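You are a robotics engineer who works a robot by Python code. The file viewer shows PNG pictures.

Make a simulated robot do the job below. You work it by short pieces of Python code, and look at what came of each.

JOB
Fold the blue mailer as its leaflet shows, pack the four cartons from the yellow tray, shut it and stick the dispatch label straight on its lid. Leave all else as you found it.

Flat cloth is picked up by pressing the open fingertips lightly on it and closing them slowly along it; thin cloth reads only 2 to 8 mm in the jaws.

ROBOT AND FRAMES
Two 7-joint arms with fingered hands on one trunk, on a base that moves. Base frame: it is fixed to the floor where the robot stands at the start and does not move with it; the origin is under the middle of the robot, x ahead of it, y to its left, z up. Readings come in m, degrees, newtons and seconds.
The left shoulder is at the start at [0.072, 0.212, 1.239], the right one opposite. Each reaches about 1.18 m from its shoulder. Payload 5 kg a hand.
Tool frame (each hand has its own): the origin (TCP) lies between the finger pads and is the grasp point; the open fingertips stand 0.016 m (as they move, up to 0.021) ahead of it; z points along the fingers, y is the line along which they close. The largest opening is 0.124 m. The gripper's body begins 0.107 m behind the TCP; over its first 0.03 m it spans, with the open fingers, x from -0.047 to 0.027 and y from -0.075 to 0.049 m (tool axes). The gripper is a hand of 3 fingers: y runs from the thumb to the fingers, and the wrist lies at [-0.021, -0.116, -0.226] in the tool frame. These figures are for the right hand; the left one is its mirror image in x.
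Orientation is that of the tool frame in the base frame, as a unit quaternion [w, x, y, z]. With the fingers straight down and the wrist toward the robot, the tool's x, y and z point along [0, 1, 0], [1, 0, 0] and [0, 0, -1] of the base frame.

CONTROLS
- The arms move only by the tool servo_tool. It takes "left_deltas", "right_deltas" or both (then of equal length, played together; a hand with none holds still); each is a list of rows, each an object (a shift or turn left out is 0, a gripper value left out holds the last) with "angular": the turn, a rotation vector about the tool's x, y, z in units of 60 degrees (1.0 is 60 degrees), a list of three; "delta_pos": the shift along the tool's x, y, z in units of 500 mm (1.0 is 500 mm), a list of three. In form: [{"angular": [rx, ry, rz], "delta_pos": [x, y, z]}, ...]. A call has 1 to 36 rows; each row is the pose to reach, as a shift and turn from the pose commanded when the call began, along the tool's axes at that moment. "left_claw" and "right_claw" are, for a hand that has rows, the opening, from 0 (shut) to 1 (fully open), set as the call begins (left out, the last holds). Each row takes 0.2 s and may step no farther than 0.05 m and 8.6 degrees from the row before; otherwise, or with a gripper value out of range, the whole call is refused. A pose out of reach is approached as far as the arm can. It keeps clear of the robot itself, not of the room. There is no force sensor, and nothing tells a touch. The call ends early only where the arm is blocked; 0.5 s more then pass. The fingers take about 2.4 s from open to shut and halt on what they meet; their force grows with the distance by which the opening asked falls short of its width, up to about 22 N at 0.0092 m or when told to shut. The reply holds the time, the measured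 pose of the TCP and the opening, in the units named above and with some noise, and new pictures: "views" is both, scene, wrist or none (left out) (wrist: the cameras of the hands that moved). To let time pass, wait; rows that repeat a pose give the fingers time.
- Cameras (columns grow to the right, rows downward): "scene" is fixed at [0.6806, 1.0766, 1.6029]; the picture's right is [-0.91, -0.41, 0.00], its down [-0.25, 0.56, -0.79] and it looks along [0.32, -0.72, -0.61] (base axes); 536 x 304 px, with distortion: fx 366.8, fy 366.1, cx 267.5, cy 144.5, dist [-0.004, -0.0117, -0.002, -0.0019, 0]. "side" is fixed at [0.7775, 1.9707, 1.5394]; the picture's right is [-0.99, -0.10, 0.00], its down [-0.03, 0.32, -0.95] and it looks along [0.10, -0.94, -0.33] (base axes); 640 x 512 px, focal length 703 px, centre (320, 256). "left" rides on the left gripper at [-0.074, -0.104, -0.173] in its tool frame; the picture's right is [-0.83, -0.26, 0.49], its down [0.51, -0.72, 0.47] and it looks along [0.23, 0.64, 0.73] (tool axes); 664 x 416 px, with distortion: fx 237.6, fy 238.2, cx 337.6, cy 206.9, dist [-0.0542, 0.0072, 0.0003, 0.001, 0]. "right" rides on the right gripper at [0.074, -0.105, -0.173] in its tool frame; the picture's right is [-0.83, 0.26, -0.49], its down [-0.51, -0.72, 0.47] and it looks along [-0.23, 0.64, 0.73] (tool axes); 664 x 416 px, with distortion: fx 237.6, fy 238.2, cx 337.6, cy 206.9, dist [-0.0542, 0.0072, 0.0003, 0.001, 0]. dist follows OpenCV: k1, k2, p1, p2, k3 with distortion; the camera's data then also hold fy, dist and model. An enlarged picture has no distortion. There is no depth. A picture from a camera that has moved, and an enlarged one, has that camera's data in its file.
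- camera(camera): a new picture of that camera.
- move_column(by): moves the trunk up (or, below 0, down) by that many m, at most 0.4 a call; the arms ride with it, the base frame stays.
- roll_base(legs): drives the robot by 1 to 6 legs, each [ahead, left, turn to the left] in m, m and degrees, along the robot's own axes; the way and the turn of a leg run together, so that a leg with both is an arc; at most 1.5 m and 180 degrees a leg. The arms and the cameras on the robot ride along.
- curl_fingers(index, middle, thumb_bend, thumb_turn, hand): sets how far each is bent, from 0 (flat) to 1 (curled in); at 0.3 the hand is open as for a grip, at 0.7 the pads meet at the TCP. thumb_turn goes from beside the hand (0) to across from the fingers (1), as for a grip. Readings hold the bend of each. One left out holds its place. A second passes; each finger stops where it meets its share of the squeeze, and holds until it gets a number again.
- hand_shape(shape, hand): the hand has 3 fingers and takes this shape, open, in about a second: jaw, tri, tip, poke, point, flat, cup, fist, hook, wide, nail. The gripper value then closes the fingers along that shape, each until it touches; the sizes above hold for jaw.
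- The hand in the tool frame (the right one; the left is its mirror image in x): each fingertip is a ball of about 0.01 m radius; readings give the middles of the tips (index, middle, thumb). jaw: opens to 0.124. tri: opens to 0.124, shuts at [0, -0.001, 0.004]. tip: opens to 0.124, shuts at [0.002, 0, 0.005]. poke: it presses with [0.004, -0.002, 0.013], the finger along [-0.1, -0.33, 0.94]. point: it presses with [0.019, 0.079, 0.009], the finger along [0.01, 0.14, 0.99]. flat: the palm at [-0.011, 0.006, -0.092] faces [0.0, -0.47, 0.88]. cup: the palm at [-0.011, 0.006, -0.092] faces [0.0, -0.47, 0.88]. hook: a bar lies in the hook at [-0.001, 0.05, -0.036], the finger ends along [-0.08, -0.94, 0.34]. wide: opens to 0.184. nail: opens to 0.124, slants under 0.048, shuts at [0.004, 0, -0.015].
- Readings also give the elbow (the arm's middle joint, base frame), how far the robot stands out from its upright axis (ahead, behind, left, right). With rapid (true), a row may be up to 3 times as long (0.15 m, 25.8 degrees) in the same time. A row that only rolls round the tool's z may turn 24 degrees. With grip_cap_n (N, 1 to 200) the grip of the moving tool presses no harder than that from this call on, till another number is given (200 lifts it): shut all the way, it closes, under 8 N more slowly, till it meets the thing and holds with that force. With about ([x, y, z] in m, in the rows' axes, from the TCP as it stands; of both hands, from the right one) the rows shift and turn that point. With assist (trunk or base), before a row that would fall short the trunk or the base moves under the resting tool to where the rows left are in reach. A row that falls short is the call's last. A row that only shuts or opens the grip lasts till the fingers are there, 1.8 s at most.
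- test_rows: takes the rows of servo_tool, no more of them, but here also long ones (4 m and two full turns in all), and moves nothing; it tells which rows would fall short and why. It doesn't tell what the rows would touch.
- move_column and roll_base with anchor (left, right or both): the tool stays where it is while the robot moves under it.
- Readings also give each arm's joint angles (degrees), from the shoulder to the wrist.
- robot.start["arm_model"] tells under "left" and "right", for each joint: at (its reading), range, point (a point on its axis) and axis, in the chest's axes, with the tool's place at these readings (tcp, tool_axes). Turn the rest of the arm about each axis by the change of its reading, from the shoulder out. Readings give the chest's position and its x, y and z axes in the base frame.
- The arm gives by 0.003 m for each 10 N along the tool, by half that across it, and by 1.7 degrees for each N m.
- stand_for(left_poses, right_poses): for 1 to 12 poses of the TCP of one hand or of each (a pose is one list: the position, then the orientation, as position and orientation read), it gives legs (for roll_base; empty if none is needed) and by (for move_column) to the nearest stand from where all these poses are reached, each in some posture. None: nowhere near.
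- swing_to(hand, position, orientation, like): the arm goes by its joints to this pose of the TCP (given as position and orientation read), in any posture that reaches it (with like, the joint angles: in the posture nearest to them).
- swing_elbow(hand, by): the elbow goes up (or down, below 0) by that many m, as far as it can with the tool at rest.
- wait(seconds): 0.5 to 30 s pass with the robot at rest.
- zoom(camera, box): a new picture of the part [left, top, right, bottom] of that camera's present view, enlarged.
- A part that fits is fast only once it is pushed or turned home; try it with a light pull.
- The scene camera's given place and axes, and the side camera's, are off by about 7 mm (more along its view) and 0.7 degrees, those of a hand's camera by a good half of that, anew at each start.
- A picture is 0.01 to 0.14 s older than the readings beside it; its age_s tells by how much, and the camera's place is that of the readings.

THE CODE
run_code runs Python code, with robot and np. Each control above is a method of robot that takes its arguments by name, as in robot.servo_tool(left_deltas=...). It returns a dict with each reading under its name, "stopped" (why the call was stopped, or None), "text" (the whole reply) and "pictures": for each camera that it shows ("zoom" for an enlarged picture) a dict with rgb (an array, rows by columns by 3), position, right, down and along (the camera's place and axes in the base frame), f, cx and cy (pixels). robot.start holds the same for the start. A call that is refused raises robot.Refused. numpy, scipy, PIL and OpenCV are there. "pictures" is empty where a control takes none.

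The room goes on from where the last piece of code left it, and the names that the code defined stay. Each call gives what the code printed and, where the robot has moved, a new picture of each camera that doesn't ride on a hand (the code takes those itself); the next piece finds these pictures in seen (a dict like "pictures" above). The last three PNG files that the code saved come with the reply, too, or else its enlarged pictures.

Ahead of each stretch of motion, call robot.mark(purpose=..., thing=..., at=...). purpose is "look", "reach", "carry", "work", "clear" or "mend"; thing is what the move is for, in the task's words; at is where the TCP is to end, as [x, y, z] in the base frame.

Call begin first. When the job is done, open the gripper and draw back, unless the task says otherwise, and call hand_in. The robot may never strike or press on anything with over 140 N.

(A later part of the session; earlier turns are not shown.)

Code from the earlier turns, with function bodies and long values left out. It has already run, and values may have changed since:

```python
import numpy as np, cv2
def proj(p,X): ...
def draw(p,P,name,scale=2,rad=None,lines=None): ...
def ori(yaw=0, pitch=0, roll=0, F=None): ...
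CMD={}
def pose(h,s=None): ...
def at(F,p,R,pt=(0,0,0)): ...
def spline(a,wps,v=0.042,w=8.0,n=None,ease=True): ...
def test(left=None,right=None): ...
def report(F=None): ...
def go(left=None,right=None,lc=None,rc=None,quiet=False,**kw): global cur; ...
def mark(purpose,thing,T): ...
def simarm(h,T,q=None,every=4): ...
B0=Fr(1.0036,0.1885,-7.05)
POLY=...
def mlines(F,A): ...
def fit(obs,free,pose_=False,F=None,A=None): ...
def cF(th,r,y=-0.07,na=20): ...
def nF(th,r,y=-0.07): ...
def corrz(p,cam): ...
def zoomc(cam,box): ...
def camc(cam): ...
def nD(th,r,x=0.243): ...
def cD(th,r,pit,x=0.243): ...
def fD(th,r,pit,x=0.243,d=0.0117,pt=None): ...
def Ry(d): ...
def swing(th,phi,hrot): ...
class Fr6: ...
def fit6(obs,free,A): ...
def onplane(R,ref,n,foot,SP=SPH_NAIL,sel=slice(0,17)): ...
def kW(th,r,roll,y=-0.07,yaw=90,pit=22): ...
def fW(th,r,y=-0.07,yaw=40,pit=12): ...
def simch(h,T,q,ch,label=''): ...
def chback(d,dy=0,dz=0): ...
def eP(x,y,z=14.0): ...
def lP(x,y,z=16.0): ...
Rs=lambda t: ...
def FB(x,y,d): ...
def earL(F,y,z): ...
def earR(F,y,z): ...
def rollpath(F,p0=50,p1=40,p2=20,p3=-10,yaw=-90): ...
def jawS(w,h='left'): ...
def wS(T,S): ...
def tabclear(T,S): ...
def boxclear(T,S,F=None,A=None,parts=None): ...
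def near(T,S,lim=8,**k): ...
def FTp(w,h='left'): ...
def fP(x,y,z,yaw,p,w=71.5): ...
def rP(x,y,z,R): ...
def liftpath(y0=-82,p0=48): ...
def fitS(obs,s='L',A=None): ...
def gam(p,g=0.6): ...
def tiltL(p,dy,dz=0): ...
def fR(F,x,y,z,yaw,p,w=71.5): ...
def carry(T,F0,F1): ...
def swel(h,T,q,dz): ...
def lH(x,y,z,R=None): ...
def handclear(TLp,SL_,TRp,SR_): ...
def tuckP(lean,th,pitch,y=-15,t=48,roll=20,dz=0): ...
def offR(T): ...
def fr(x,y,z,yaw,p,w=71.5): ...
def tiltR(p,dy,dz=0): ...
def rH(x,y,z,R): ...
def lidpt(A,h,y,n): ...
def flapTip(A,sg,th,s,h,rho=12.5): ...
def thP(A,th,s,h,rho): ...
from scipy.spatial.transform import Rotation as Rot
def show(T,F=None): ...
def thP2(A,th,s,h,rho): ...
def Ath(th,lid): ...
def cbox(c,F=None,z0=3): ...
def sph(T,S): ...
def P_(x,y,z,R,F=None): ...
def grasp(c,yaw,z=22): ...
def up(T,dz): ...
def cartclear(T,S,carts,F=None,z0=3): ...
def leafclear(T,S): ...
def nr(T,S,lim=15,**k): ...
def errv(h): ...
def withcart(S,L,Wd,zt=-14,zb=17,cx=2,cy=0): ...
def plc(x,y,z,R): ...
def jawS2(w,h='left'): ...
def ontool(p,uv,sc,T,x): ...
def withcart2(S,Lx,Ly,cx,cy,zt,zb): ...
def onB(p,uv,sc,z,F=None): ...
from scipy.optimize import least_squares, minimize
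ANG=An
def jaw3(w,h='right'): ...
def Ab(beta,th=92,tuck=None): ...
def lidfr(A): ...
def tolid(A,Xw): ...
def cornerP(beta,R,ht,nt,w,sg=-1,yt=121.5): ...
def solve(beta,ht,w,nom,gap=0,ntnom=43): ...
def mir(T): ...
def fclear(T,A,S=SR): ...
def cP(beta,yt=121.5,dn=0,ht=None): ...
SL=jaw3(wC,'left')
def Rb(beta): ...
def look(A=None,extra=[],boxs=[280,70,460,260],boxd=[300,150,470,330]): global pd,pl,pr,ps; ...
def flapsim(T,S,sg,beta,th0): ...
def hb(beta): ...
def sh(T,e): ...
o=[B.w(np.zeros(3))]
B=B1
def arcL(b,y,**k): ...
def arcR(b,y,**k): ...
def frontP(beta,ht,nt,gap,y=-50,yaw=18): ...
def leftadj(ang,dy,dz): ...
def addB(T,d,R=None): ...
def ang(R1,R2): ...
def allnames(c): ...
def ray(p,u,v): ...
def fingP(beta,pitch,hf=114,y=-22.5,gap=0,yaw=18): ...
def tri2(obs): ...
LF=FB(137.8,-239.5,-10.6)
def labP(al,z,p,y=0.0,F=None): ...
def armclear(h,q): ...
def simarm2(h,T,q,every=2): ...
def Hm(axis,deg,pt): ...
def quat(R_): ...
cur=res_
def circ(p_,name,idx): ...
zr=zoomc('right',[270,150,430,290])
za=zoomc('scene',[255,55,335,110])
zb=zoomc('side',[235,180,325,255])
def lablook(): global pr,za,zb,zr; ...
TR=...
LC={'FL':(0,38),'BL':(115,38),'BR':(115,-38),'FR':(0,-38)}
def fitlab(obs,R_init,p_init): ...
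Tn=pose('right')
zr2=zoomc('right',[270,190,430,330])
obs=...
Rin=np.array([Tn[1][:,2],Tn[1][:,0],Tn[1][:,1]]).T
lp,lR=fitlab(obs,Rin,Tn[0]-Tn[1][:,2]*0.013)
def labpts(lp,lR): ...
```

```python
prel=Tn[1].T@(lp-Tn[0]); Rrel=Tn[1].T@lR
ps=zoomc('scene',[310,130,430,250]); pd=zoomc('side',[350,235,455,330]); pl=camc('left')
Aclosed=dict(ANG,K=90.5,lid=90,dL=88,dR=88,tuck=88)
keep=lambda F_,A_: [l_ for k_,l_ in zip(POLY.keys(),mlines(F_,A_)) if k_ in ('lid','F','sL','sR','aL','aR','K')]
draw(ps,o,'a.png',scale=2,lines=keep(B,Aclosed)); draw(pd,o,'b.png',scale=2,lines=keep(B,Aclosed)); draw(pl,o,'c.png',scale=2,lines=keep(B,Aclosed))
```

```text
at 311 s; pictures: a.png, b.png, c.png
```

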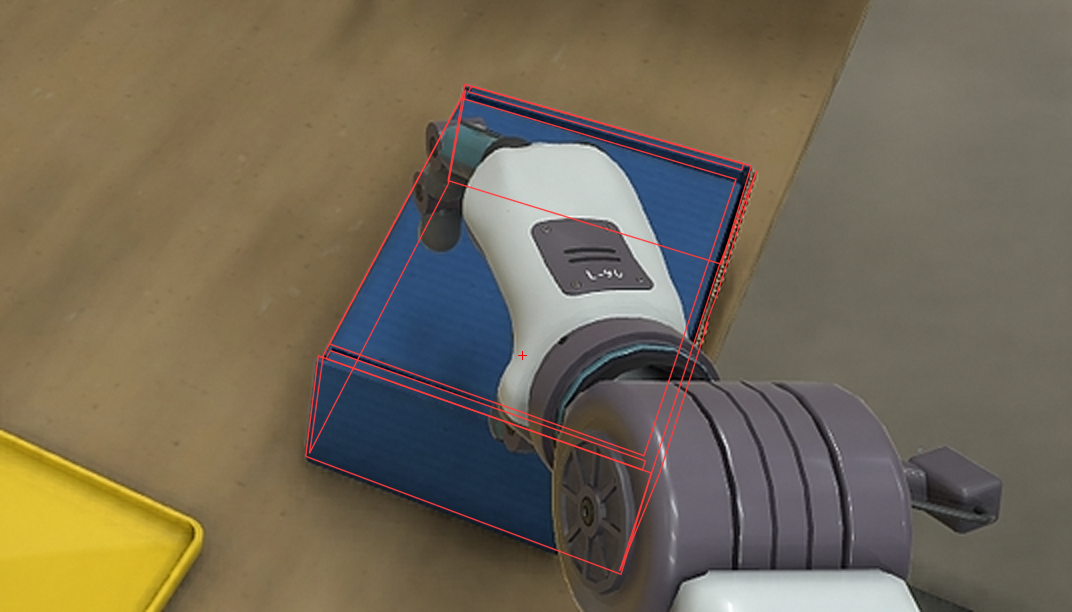

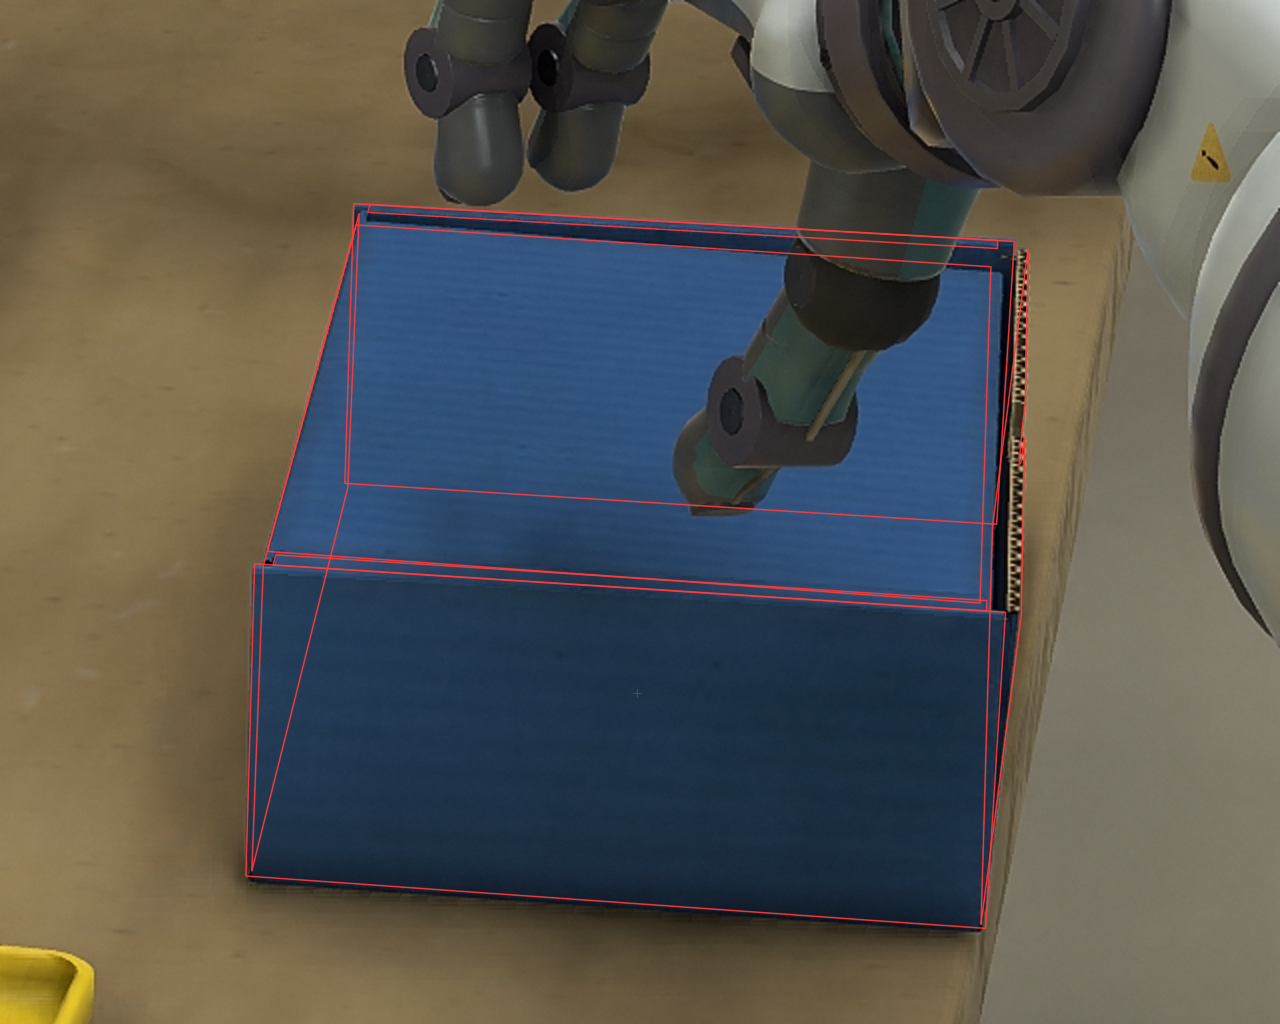

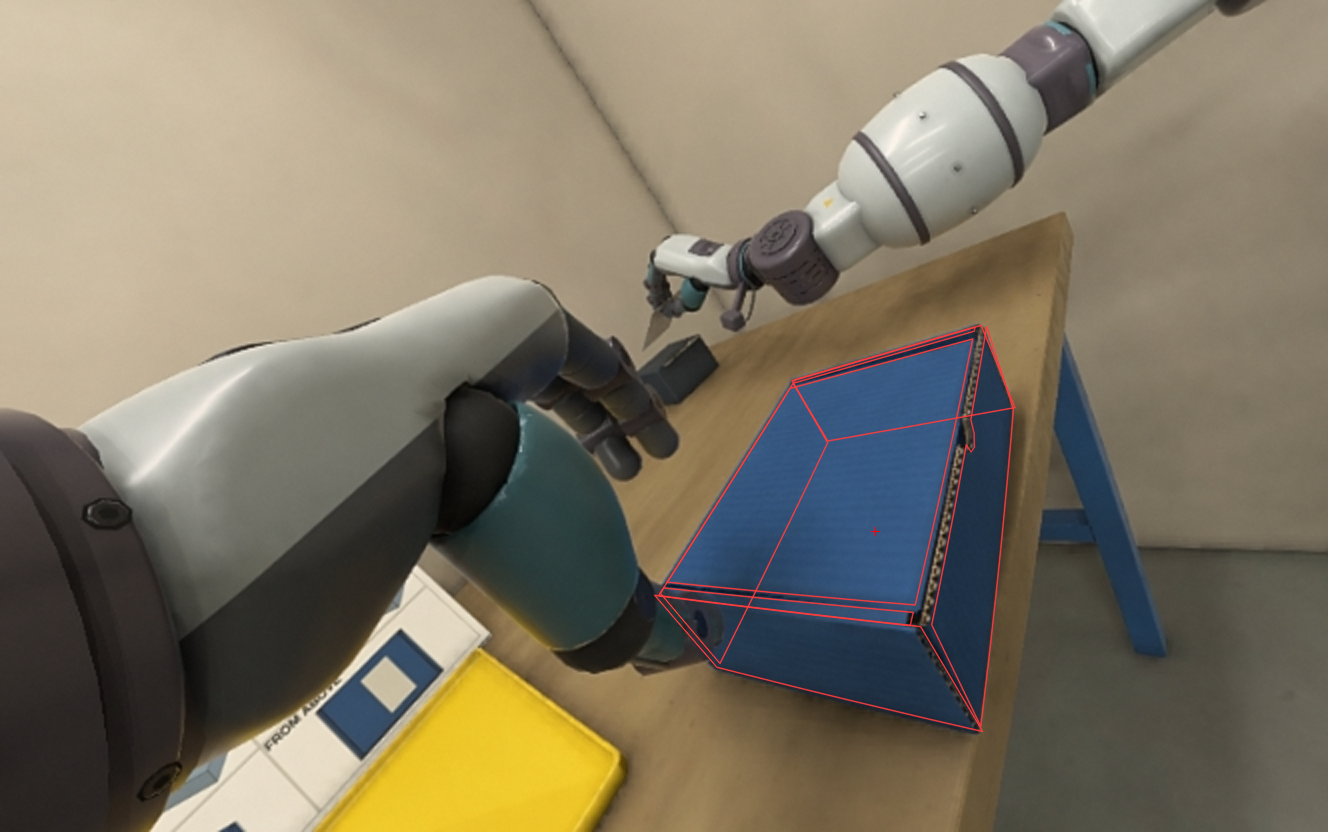

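```python
def handfor(xf,yc,zf,tilt,yaw=0.0,roll=0.0):
    R_=B.R@Rot.from_euler('ZYX',[yaw,tilt,roll],degrees=True).as_matrix()
    p_=B.w(np.array([xf,yc,zf])/1000)-R_[:,0]*0.115
    Rt_=R_@Rrel.T; return (p_-Rt_@prel,Rt_)
def labof(T): return labpts(T[0]+T[1]@prel,T[1]@Rrel)
S9=jaw3(10,'right'); wP=26; SP=jaw3(wP,'left')
HOV=handfor(57.5,-19.5,90,24.5); DOWN=handfor(57.5,-19.5,75.3,24.5)
print(np.round(B.l(DOWN[0])*1000,1),np.round(B.R.T@DOWN[1][:,2],3),nr(DOWN,S9,25,A=Aclosed),nr(DOWN,jaw3(18,'right'),25,A=Aclosed))
T0=CMD['right']
def b0P(x_,y_,z_,yaw,p_): return (B0.w(np.array([x_,y_,z_])/1000),ori(yaw,p_,0,B0))
W=[b0P(20,-190,172,-8,68),b0P(-150,-140,176,-3,69),b0P(-270,-40,170,2,70),(HOV[0]+B.R@np.array([0,-0.035,0.018]),HOV[1]),HOV]
TR=spline(T0,W,v=0.034)
RP=ori(-90-8.7,0,0)
for yw in (-81.3,-98.7):
    T=(B.w(np.zeros(3)),ori(yw,0,0)); print(yw,np.round(B.l(wS(T,SP)[[0,8,16]])*1000,1).tolist())
TL0=CMD['left']
LW=P_(50,62,135,ori(-81.3,0,0))
TL=spline(TL0,[P_(25,105,150,ori(-68,16,0)),LW],v=0.015)
TL=[TL0]*(len(TR)-len(TL))+TL
for a_,b_ in zip(TL,TR): print(np.round(B.l(b_[0])*1000),round(B.l(labof(b_))[:,2].min()*1000),{k:v for k,v in nr(b_,S9,30,A=Aclosed).items() if k in ('lid','sR','F')},handclear(a_,SL,b_,S9)[0])
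simarm2('right',TR+[DOWN],np.array(cur['right_joint angles']),every=3)
simarm('left',TL,every=6)
```

```text
[-31.9 -20.2 117.3] [ 0.941  0.003 -0.34 ] {'F': (8.3, 20), 'lid': (13.2, 19), 'tuck': (13.2, 19)} {'F': (8.1, 19), 'lid': (10.1, 19), 'tuck': (10.1, 19)}
-81.3 [[-5.0, -27.1, -5.0], [19.7, -23.3, -5.0], [-4.0, 26.2, -3.5]]
-98.7 [[-12.8, -24.3, -5.0], [11.9, -28.1, -5.0], [4.0, 26.2, -3.5]]
[ 342. -330.  163.] 115 {} 296
[ 312. -318.  168.] 121 {} 276
[ 283. -307.  172.] 125 {} 259
[ 252. -296.  173.] 126 {} 246
[ 221. -286.  174.] 128 {} 236
[ 189. -276.  175.] 129 {} 231
[ 158. -266.  176.] 130 {} 229
[ 129. -253.  176.] 130 {} 229
[ 103. -239.  176.] 131 {} 229
[  76. -220.  175.] 131 {} 231
[  50. -199.  174.] 130 {} 234
[  26. -175.  173.] 129 {} 230
[   7. -150.  171.] 127 {} 193
[  -8. -123.  168.] 125 {} 157
[-22. -94. 162.] 119 {} 121
[-31. -63. 153.] 111 {} 88
[-33. -34. 140.] 98 {'F': (29.4, 20)} 62
[-32. -20. 132.] 90 {'F': (21.3, 20), 'lid': (26.8, 20)} 54
0 [ 85.  42. -66.  74. -51. -42. 115.] 0.0 elbow [-0.57 -0.36  0.2 ] (88, 0)
3 [ 80.  51. -66.  93. -48. -49. 111.] 0.0 elbow [-0.63 -0.41  0.2 ] (94, 0)
6 [ 75.  59. -67. 108. -49. -55. 110.] 0.0 elbow [-0.68 -0.45  0.21] (94, 0)
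9 [ 70.  63. -68. 121. -51. -60. 108.] 0.0 elbow [-0.72 -0.47  0.22] (108, 0)
12 [ 67.  62. -71. 130. -55. -67. 104.] 0.0 elbow [-0.72 -0.46  0.2 ] (145, 0)
15 [ 64.  53. -74. 133. -59. -73.  98.] 0.0 elbow [-0.7  -0.42  0.14] (166, 0)
18 [ 62.  46. -76. 129. -63. -75.  97.] 0.0 elbow [-0.69 -0.38  0.11] (152, 0)
0 [ 67.  55. -45. 124.  62. -37.   7.] 0.0 elbow [-0.67  0.74  0.18] fore [-0.51  0.54  0.24]
6 [ 67.  55. -45. 124.  62. -37.   7.] 0.0 elbow [-0.67  0.74  0.18] fore [-0.51  0.54  0.24]
12 [ 78.  52. -50. 117.  76. -47.  -5.] 0.0 elbow [-0.62  0.72  0.2 ] fore [-0.46  0.52  0.27]
17 [ 94.  36. -61.  98.  86. -72. -22.] 0.0 elbow [-0.5   0.61  0.24] fore [-0.34  0.41  0.31]
at 311 s; pictures: none, as the robot has not moved
```

```python
r_=test(TL+[TL[-1]],TR+[DOWN])
if 'every row is in reach' in r_['text']:
    mark('carry','dispatch label',DOWN)
    go(TL,TR,lc=0.25)
    Tn=pose('right'); pl=camc('left'); pr=camc('right')
    TGT=np.array([B.w(np.array(v_)/1000) for v_ in [(-57.5,18.5,74),(57.5,18.5,75),(57.5,-57.5,75),(-57.5,-57.5,74),(-57.5,18.5,74)]])
    zr=zoomc('right',[270,190,430,330]); draw(zr,o,'c.png',scale=2,lines=[labof(Tn)])
    draw(pl,o,'b.png',scale=2,lines=[labof(Tn),TGT]+keep(B,Aclosed))
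    pd=zoomc('side',[350,225,465,320]); draw(pd,o,'a.png',scale=2,lines=[labof(Tn),TGT])
```

```text
every row is in reach
left fingertips at the last pose, as now bent (base frame): [[0.789, 0.336, 0.98], [0.812, 0.338, 0.98], [0.789, 0.424, 0.982]]
right fingertips at the last pose, as now bent (base frame): [[0.715, 0.308, 0.974], [0.713, 0.283, 0.975], [0.706, 0.301, 0.96]]
left tcp [ 50.4  63.8 137.5] err [0.4 1.8 2.5] 0.2 gap 0.0316 [0.6, 0.6, 0.6, 1.0] q [ 93  36 -60  98  86 -72 -22] elbow(B0) [-0.51  0.61  0.24]
   tips [[46.2, 38.3, 132.6], [70.5, 41.5, 132.4], [46.1, 90.1, 134.6]] tool [[-8.1, 24.6, 4.9], [16.4, 25.1, 5.1], [-0.2, -26.6, 2.8]]
right tcp [-30.6 -19.8 131.5] err [ 1.3  0.4 -0.5] 0.2 gap 0.0033 [0.7, 0.7, 0.71, 1.0] q [ 64  47 -76 130 -62 -75  96] elbow(B0) [-0.68 -0.38  0.11]
   tips [[-23.6, -12.5, 139.1], [-23.9, -34.9, 140.0], [-30.8, -19.6, 123.9]] tool [[7.7, 9.2, 4.1], [-14.6, 10.9, 3.3], [-0.1, -7.2, 2.4]]
t 315.3 chest [-0.907  0.154  0.4  ] stopped None
at 315 s; pictures: scene, side, c.png, b.png, a.png
```

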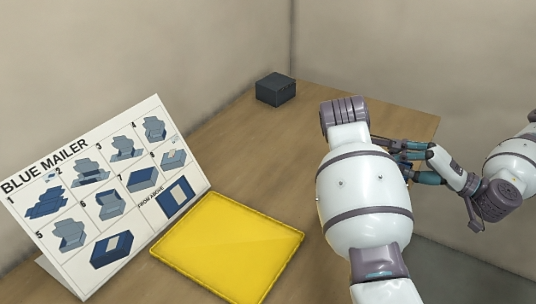

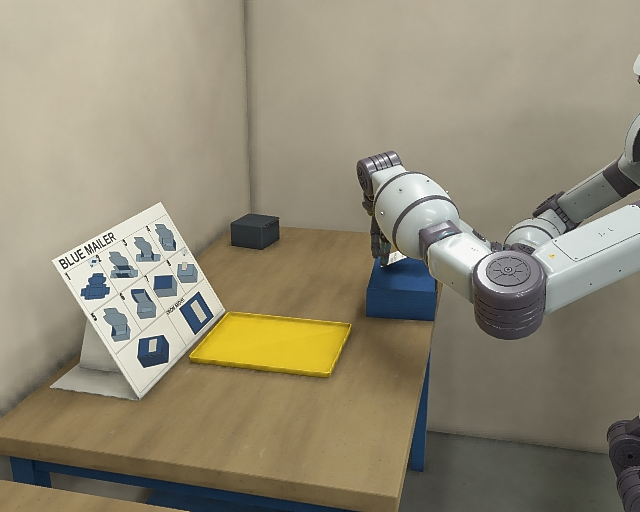

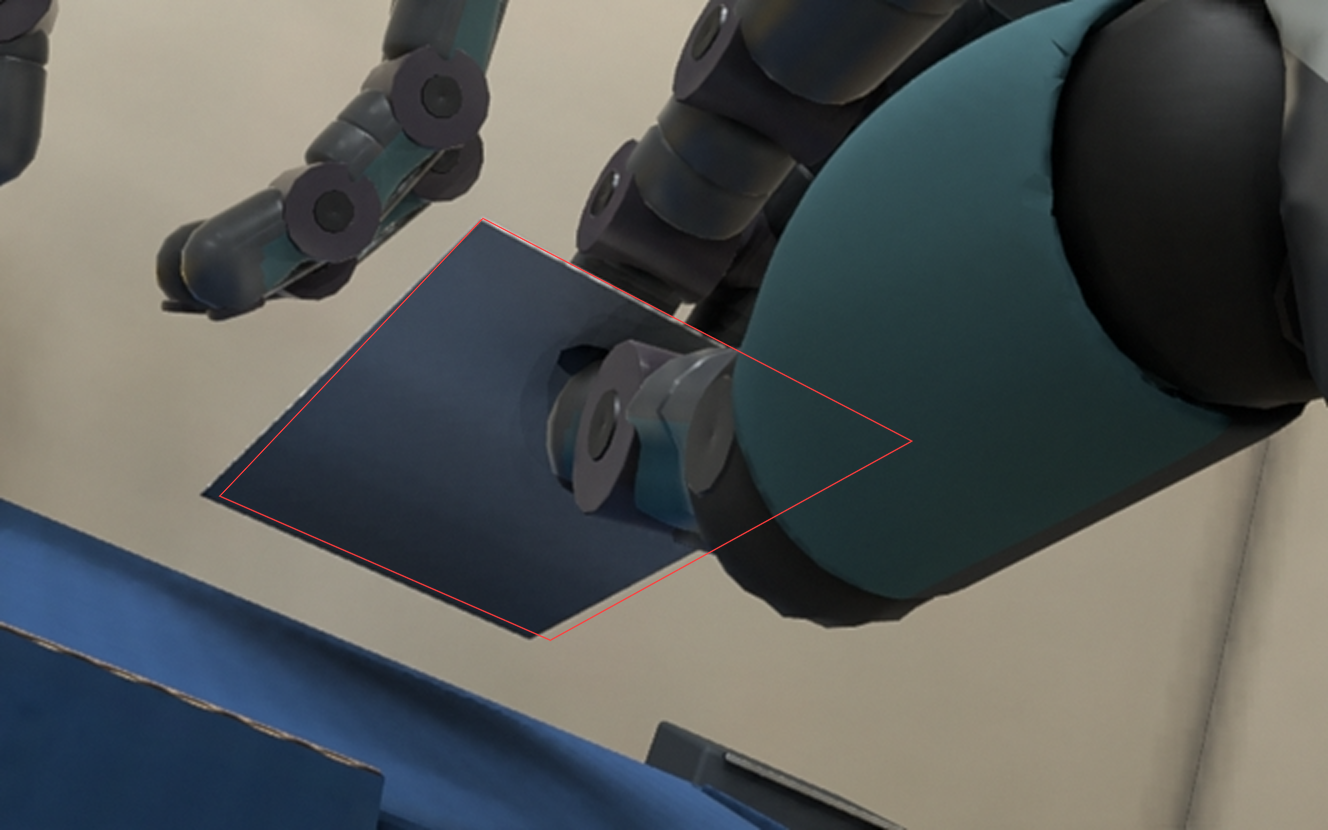

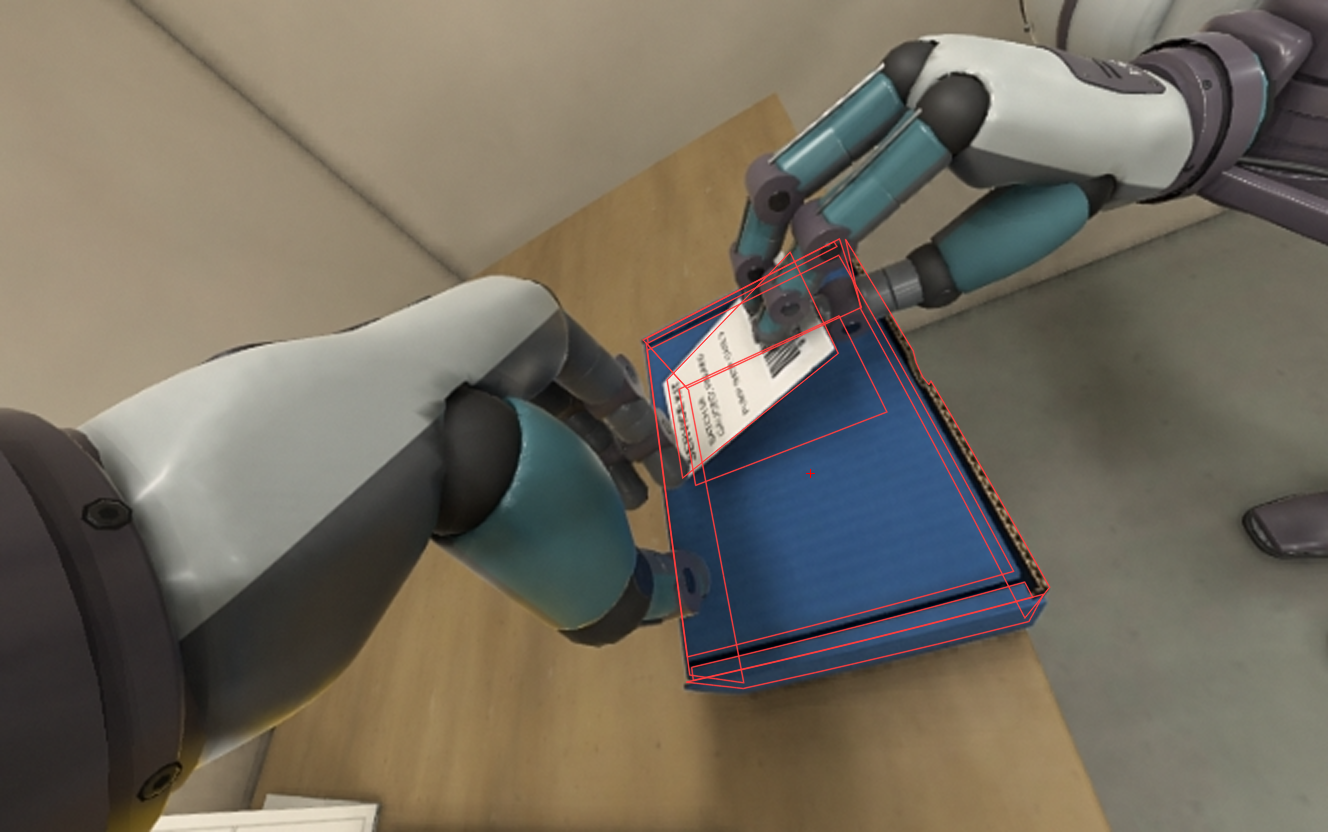

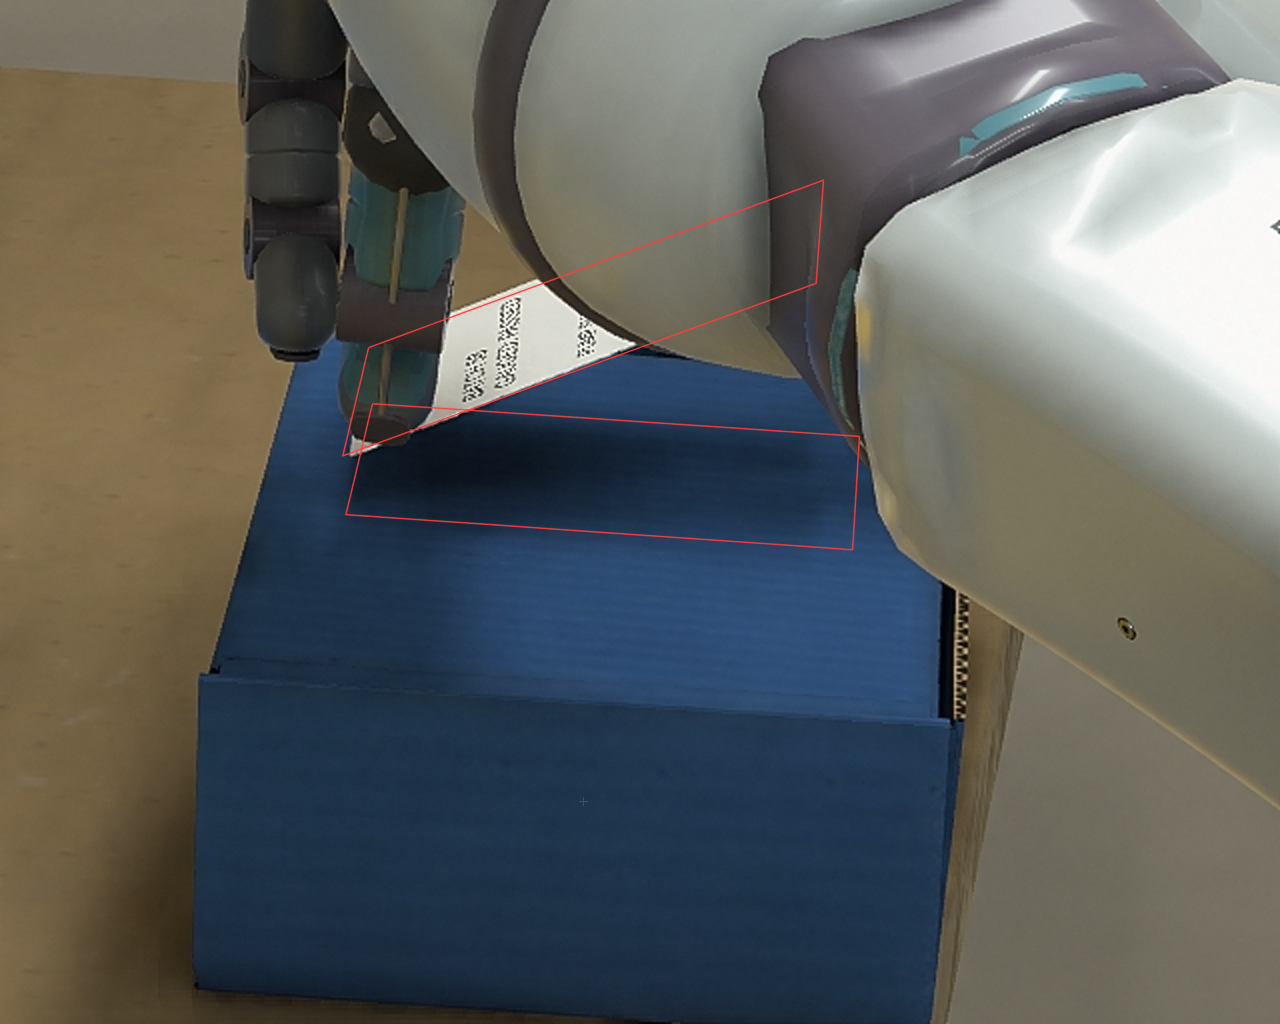

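```python
zl=zoomc('left',[300,105,560,360]); zr=zoomc('right',[200,190,430,400])
draw(zl,o,'a.png',scale=2); draw(zr,o,'b.png',scale=2)
print(zl['rgb'].shape,zr['rgb'].shape)
```

```text
(415, 664, 3) (415, 664, 3)
at 315 s; pictures: a.png, b.png
```

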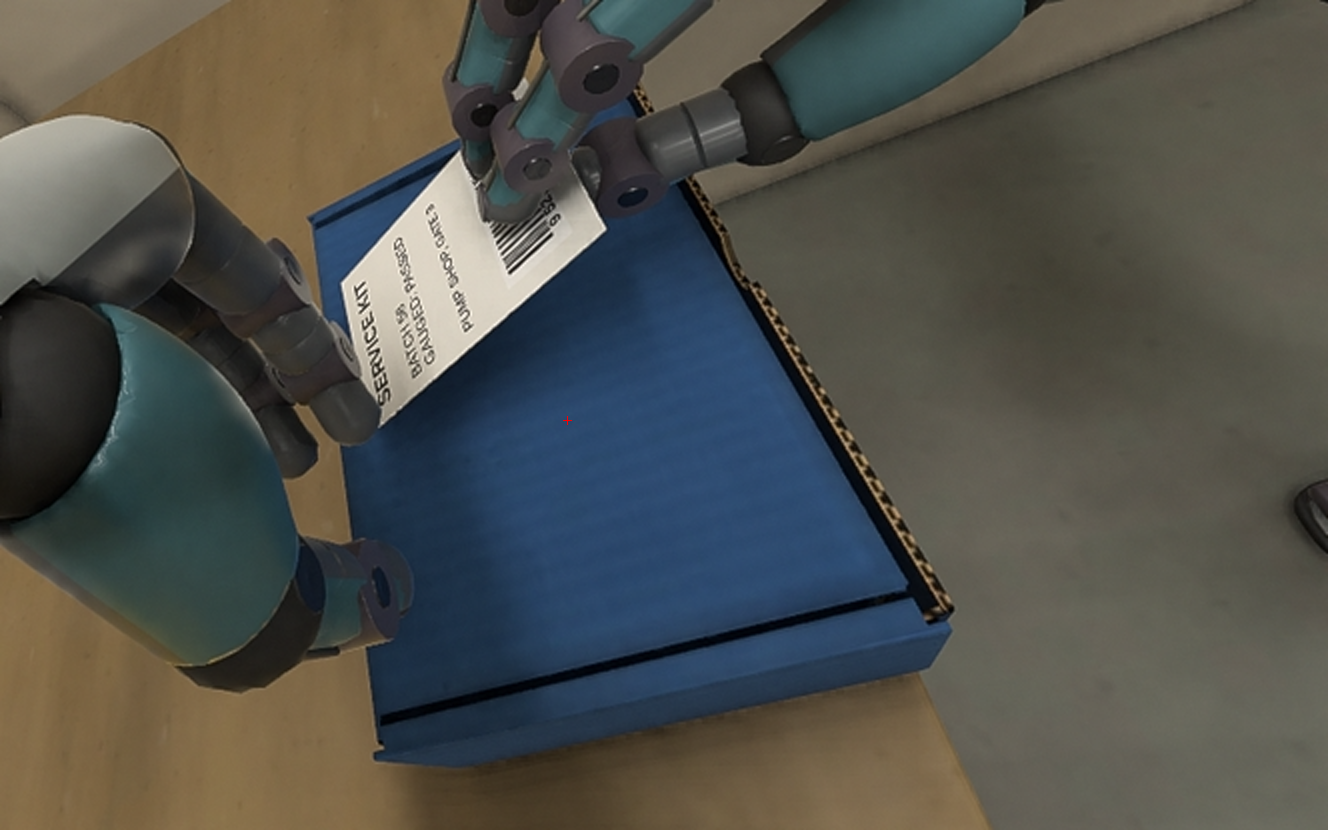

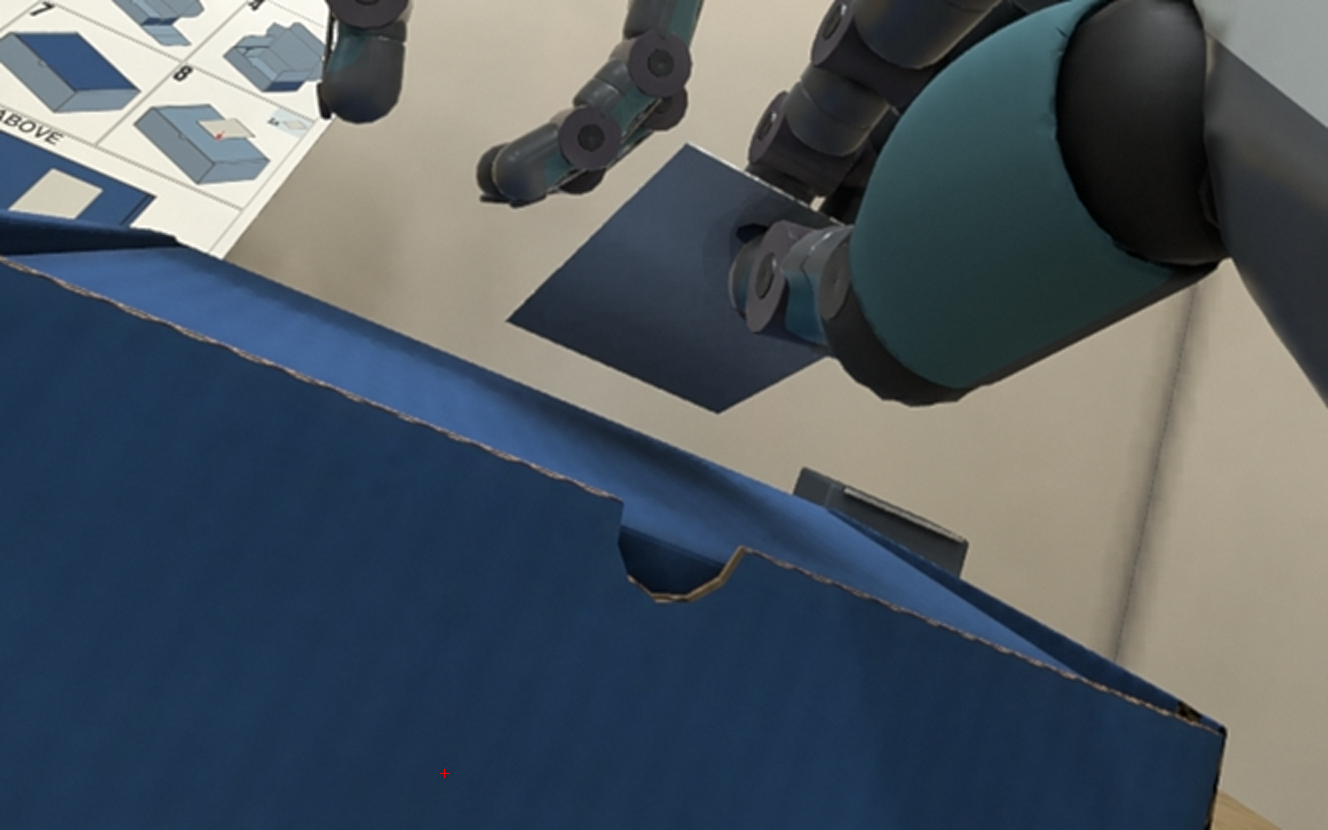

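```python
Tn=pose('right')
obs=[(zl,(341,284),2,'BR'),(zl,(606,229),2,'FL'),(zl,(523,78),2,'FR'),(zr,(688,144),2,'FL'),(zr,(505,321),2,'BL'),(zr,(718,414),2,'BR'),(pd,(350,457),2,'BL')]
lp,lR=fitlab(obs,Tn[1]@Rrel,Tn[0]+Tn[1]@prel)
print(np.round(B.l(labpts(lp,lR))*1000,1)[:4].tolist(), Rot.from_matrix(B.R.T@lR).as_euler('ZYX',degrees=True))
for nm,uv,z_ in [('hinge R',(313,229),75),('hinge mid',(345,480),75),('hinge L',(380,716),75),('lid FL',(908,589),73.3),('lid front mid',(689,198),73.3),('wall BR',(308,218),76),('wall BL',(375,752),76),('wall FL',(950,627),76),('notch L',(753,284),73.7),('notch R',(724,232),73.7)]:
    print(nm,onB(zl,uv,2,z_))
for nm,uv in [('notch L',(622,500)),('notch R',(746,548)),('front R',(1225,733))]:
    o_,d_=ray(zr,(uv[0]+.5)/2-.5,(uv[1]+.5)/2-.5); o_=B.l(o_); d_=B.R.T@d_; t_=(-0.085-o_[0])/d_[0]; print(nm,np.round((o_+t_*d_)*1000,1))
```

```text
res [ 0.4  0.5  0.3  0.3  0.4  0.3  1.4 -0.6  0.6 -0.1  0.5 -0.8 -1.3  1.5]
[[-45.8, 17.4, 138.2], [57.9, 22.2, 88.6], [61.5, -53.7, 88.8], [-42.2, -58.6, 138.3]] [ 2.66718244 25.50949614 -0.13629274]
hinge R [  79.2 -110.4   75. ]
hinge mid [79.3 28.6 75. ]
hinge L [ 77.5 112.6  75. ]
lid FL [-76.5 112.9  73.3]
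lid front mid [-78.2 -32.5  73.3]
wall BR [  80.8 -118.5   76. ]
wall BL [ 80.4 122.4  76. ]
wall FL [-79.9 123.7  76. ]
notch L [-81.9  12.5  73.7]
notch R [-82.4 -11.7  73.7]
notch L [-85.   14.4  73.1]
notch R [-85.   -7.9  73.2]
front R [ -85.  -114.4   73.5]
at 315 s; pictures: none, as the robot has not moved
```

```python
zl2=zoomc('left',[318,150,432,250]); draw(zl2,o,'a.png',scale=2)
zl3=zoomc('left',[310,160,540,350]); draw(zl3,o,'b.png',scale=2)
```

```text
at 315 s; pictures: a.png, b.png
```

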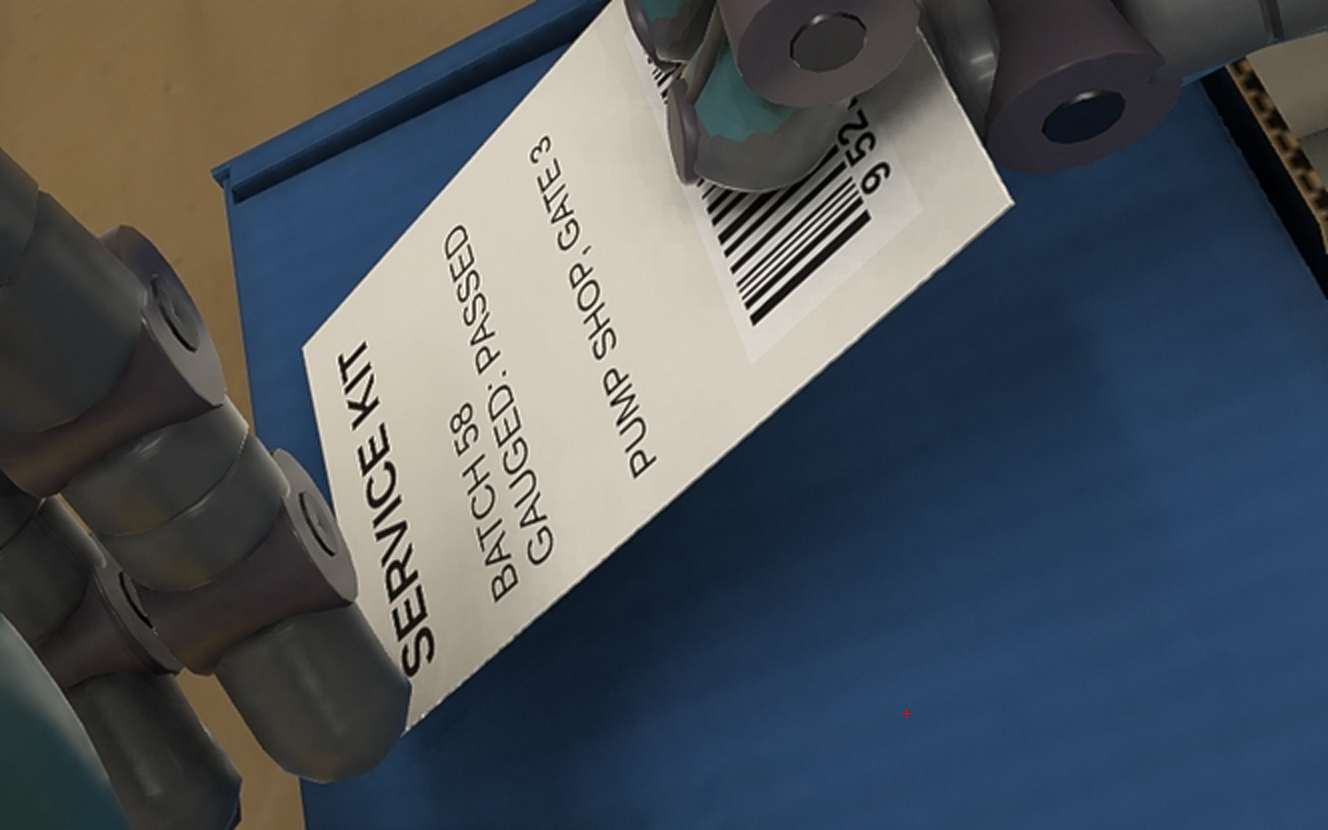

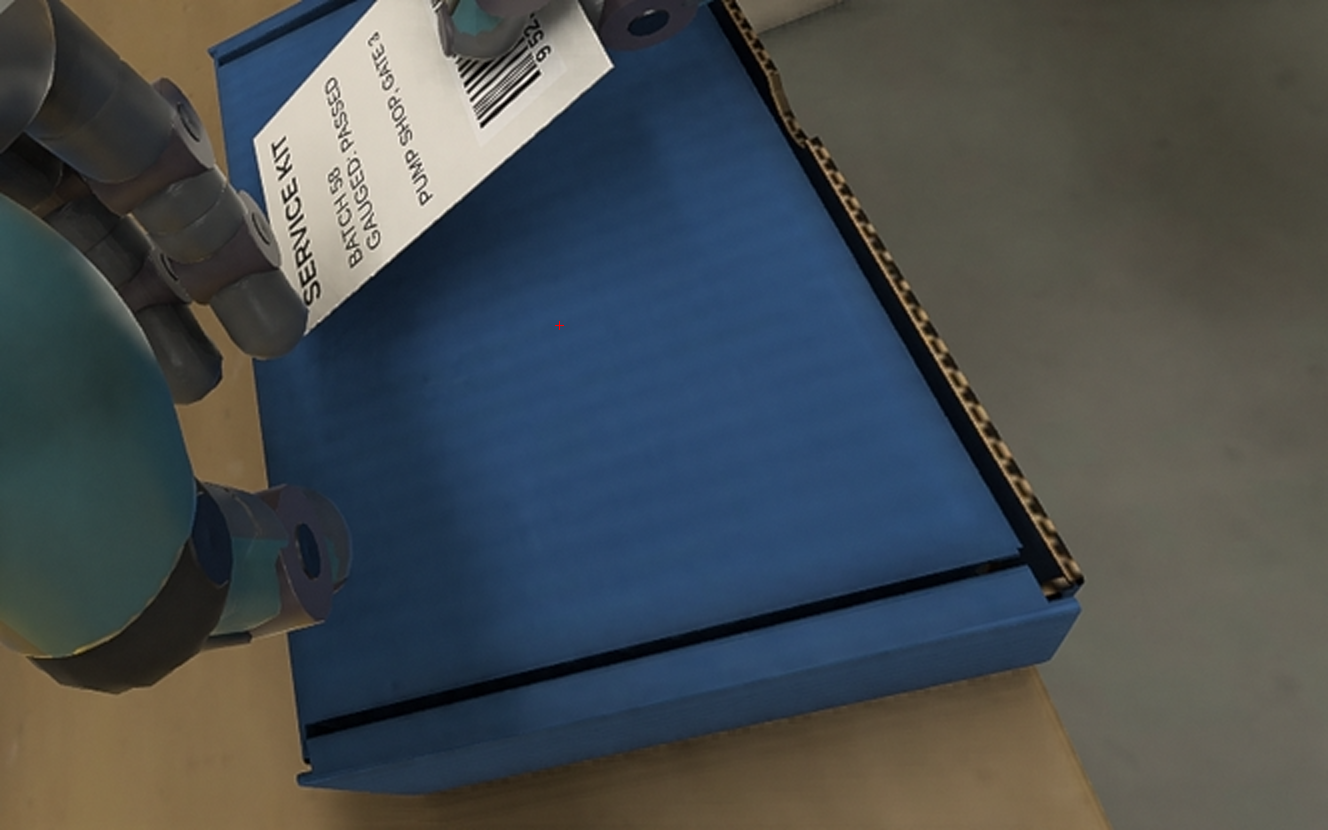

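```python
def rayB(p_,uv,sc=2):
    o_,d_=ray(p_,(uv[0]+.5)/sc-.5,(uv[1]+.5)/sc-.5); return B.l(o_)*1000,B.R.T@d_
# label: (pixel, wanted local x or None, wanted local y or None)
eobs=[(zl2,(302,349),115,-38),(zl2,(1014,204),0,38),(zl2,(406,734),None,38),(zl2,(700,478),None,38),(zl2,(333,506),115,None),(zl2,(610,2),None,-38),(zl2,(919,28),0,None),(zl,(523,78),0,-38)]
def f_(v_):
    R_=Rot.from_euler('ZYX',v_[3:],degrees=True).as_matrix(); p0_=v_[:3]-R_[:,0]*115; out=[]
    for p_,uv,a_,b_ in eobs:
        o_,d_=rayB(p_,uv); o_=R_.T@(o_-p0_); d_=R_.T@d_; X=o_-d_*o_[2]/d_[2]
        if a_ is not None: out.append(X[0]-a_)
        if b_ is not None: out.append(X[1]-b_)
    return out+[(v_[2]-89.3)*0.3,(v_[4]-24.8)*0.4,v_[5]*0.4]
so=least_squares(f_,[58,-17,89,1,24.8,0]); print(np.round(so.x,2),np.round(so.fun,1)); labL=so.x
for nm,p_,uv,z_ in [('hinge R',zl2,(229,205),75),('hinge',zl2,(253,420),75),('hinge',zl2,(303,800),75),('hinge',zl3,(266,480),75),('hinge L',zl3,(304,725),75),('lid left back',zl3,(320,723),74.8),('lid left mid',zl3,(660,638),74),('lid FL',zl3,(1021,550),73.3),('lid front',zl3,(712,4),73.3),('lid right back',zl2,(236,204),74.8),('lid right',zl2,(540,57),74),('wall BR',zl2,(212,170),76),('wall BL',zl3,(297,776),76),('wall FL',zl3,(1080,603),76)]:
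    print(nm,onB(p_,uv,2,z_))
```

```text
[ 59.88 -15.54  89.58   2.63  25.42  -0.28] [-0.3 -0.1 -0.   0.   0.   0.1  0.2  0.1 -0.1  0.2 -0.2  0.1  0.2 -0.1]
hinge R [  78.9 -109.3   75. ]
hinge [ 79.6 -57.4  75. ]
hinge [79.4 16.5 75. ]
hinge [80.  50.8 75. ]
hinge L [ 78.1 112.4  75. ]
lid left back [ 74.  112.8  74.8]
lid left mid [ -7.7 112.4  74. ]
lid FL [-76.7 112.4  73.3]
lid front [-78.  -40.8  73.3]
lid right back [  77.6 -108.9   74.8]
lid right [  14.1 -107.9   74. ]
wall BR [  81.1 -119.3   76. ]
wall BL [ 81.2 122.7  76. ]
wall FL [-80.4 123.4  76. ]
at 315 s; pictures: none, as the robot has not moved
```

```python
def rig(T,c_,yaw,d_):
    Rz_=Rot.from_rotvec([0,0,np.radians(yaw)]).as_matrix(); cw=B.w(np.array(c_)/1000)
    return (cw+Rz_@(T[0]-cw)+B.R@np.array(d_)/1000,Rz_@T[1])
T0=CMD['right']
H2=rig(T0,(59.5,-17.5,89),-2.6,(-1.7,-2.0,-10.5))
TR=spline(T0,[H2],n=6)
# left: index and thumb 4.5 mm short of the far edge (camera frame: far edge x=58.2, y=-17.5)
RP=ori(-81.3,0,0); PINT=np.array([-0.004,-0.001,0.004])   # middle between index and thumb tips
eL=errv('left')
def pinP(x_,y_,z_,R_=None): return sh(at(B,np.array([x_,y_,z_])/1000,RP if R_ is None else R_,PINT),eL*np.array([1,1,0]))
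TL=spline(CMD['left'],[pinP(53,15,126),pinP(53.5,-17.5,106)],n=6)
for a_,b_ in zip(TL,TR): print(np.round(B.l(wS(a_,SP)[[0,8,16]])*1000).tolist(),handclear(a_,SP,b_,S9)[0])
mark('carry','dispatch label',H2)
go(TL,TR)
pl=camc('left'); zl2=zoomc('left',[300,170,460,320]); draw(zl2,o,'a.png',scale=2); draw(pl,o,'b.png',scale=2,lines=[TGT]+keep(B,Aclosed))
zr=zoomc('right',[270,190,430,330]); draw(zr,o,'c.png',scale=2)
```

```text
[[47.0, 26.0, 130.0], [71.0, 29.0, 130.0], [48.0, 79.0, 131.0]] 54
[[50.0, 8.0, 128.0], [74.0, 12.0, 128.0], [50.0, 61.0, 130.0]] 53
[[51.0, -9.0, 126.0], [76.0, -5.0, 126.0], [52.0, 44.0, 127.0]] 56
[[52.0, -25.0, 121.0], [77.0, -21.0, 121.0], [53.0, 29.0, 123.0]] 57
[[52.0, -40.0, 111.0], [77.0, -36.0, 111.0], [53.0, 14.0, 113.0]] 60
[[52.0, -47.0, 105.0], [77.0, -43.0, 105.0], [53.0, 6.0, 106.0]] 57
left tcp [ 57.1 -20.1 111.1] err [-0.2 -0.4  1.1] 0.2 gap 0.0316 [0.6, 0.6, 0.6, 1.0] q [ 94  27 -64  93  81 -70 -19] elbow(B0) [-0.47  0.55  0.23]
   tips [[52.8, -45.7, 106.2], [77.1, -42.4, 106.0], [52.8, 6.1, 108.3]] tool [[-8.1, 24.6, 4.9], [16.4, 25.1, 5.1], [-0.2, -26.6, 2.8]]
right tcp [-33.6 -18.9 121.5] err [ 0.  -0.8  0. ] 0.2 gap 0.0032 [0.7, 0.7, 0.71, 1.0] q [ 62  45 -76 129 -63 -78  94] elbow(B0) [-0.68 -0.37  0.1 ]
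   tips [[-26.5, -10.9, 128.5], [-26.9, -34.6, 129.6], [-33.8, -18.6, 113.9]] tool [[8.7, 8.5, 4.0], [-14.9, 10.8, 4.1], [-0.1, -7.2, 2.4]]
t 317.0 chest [-0.907  0.154  0.4  ] stopped None
at 317 s; pictures: scene, side, a.png, b.png, c.png
```

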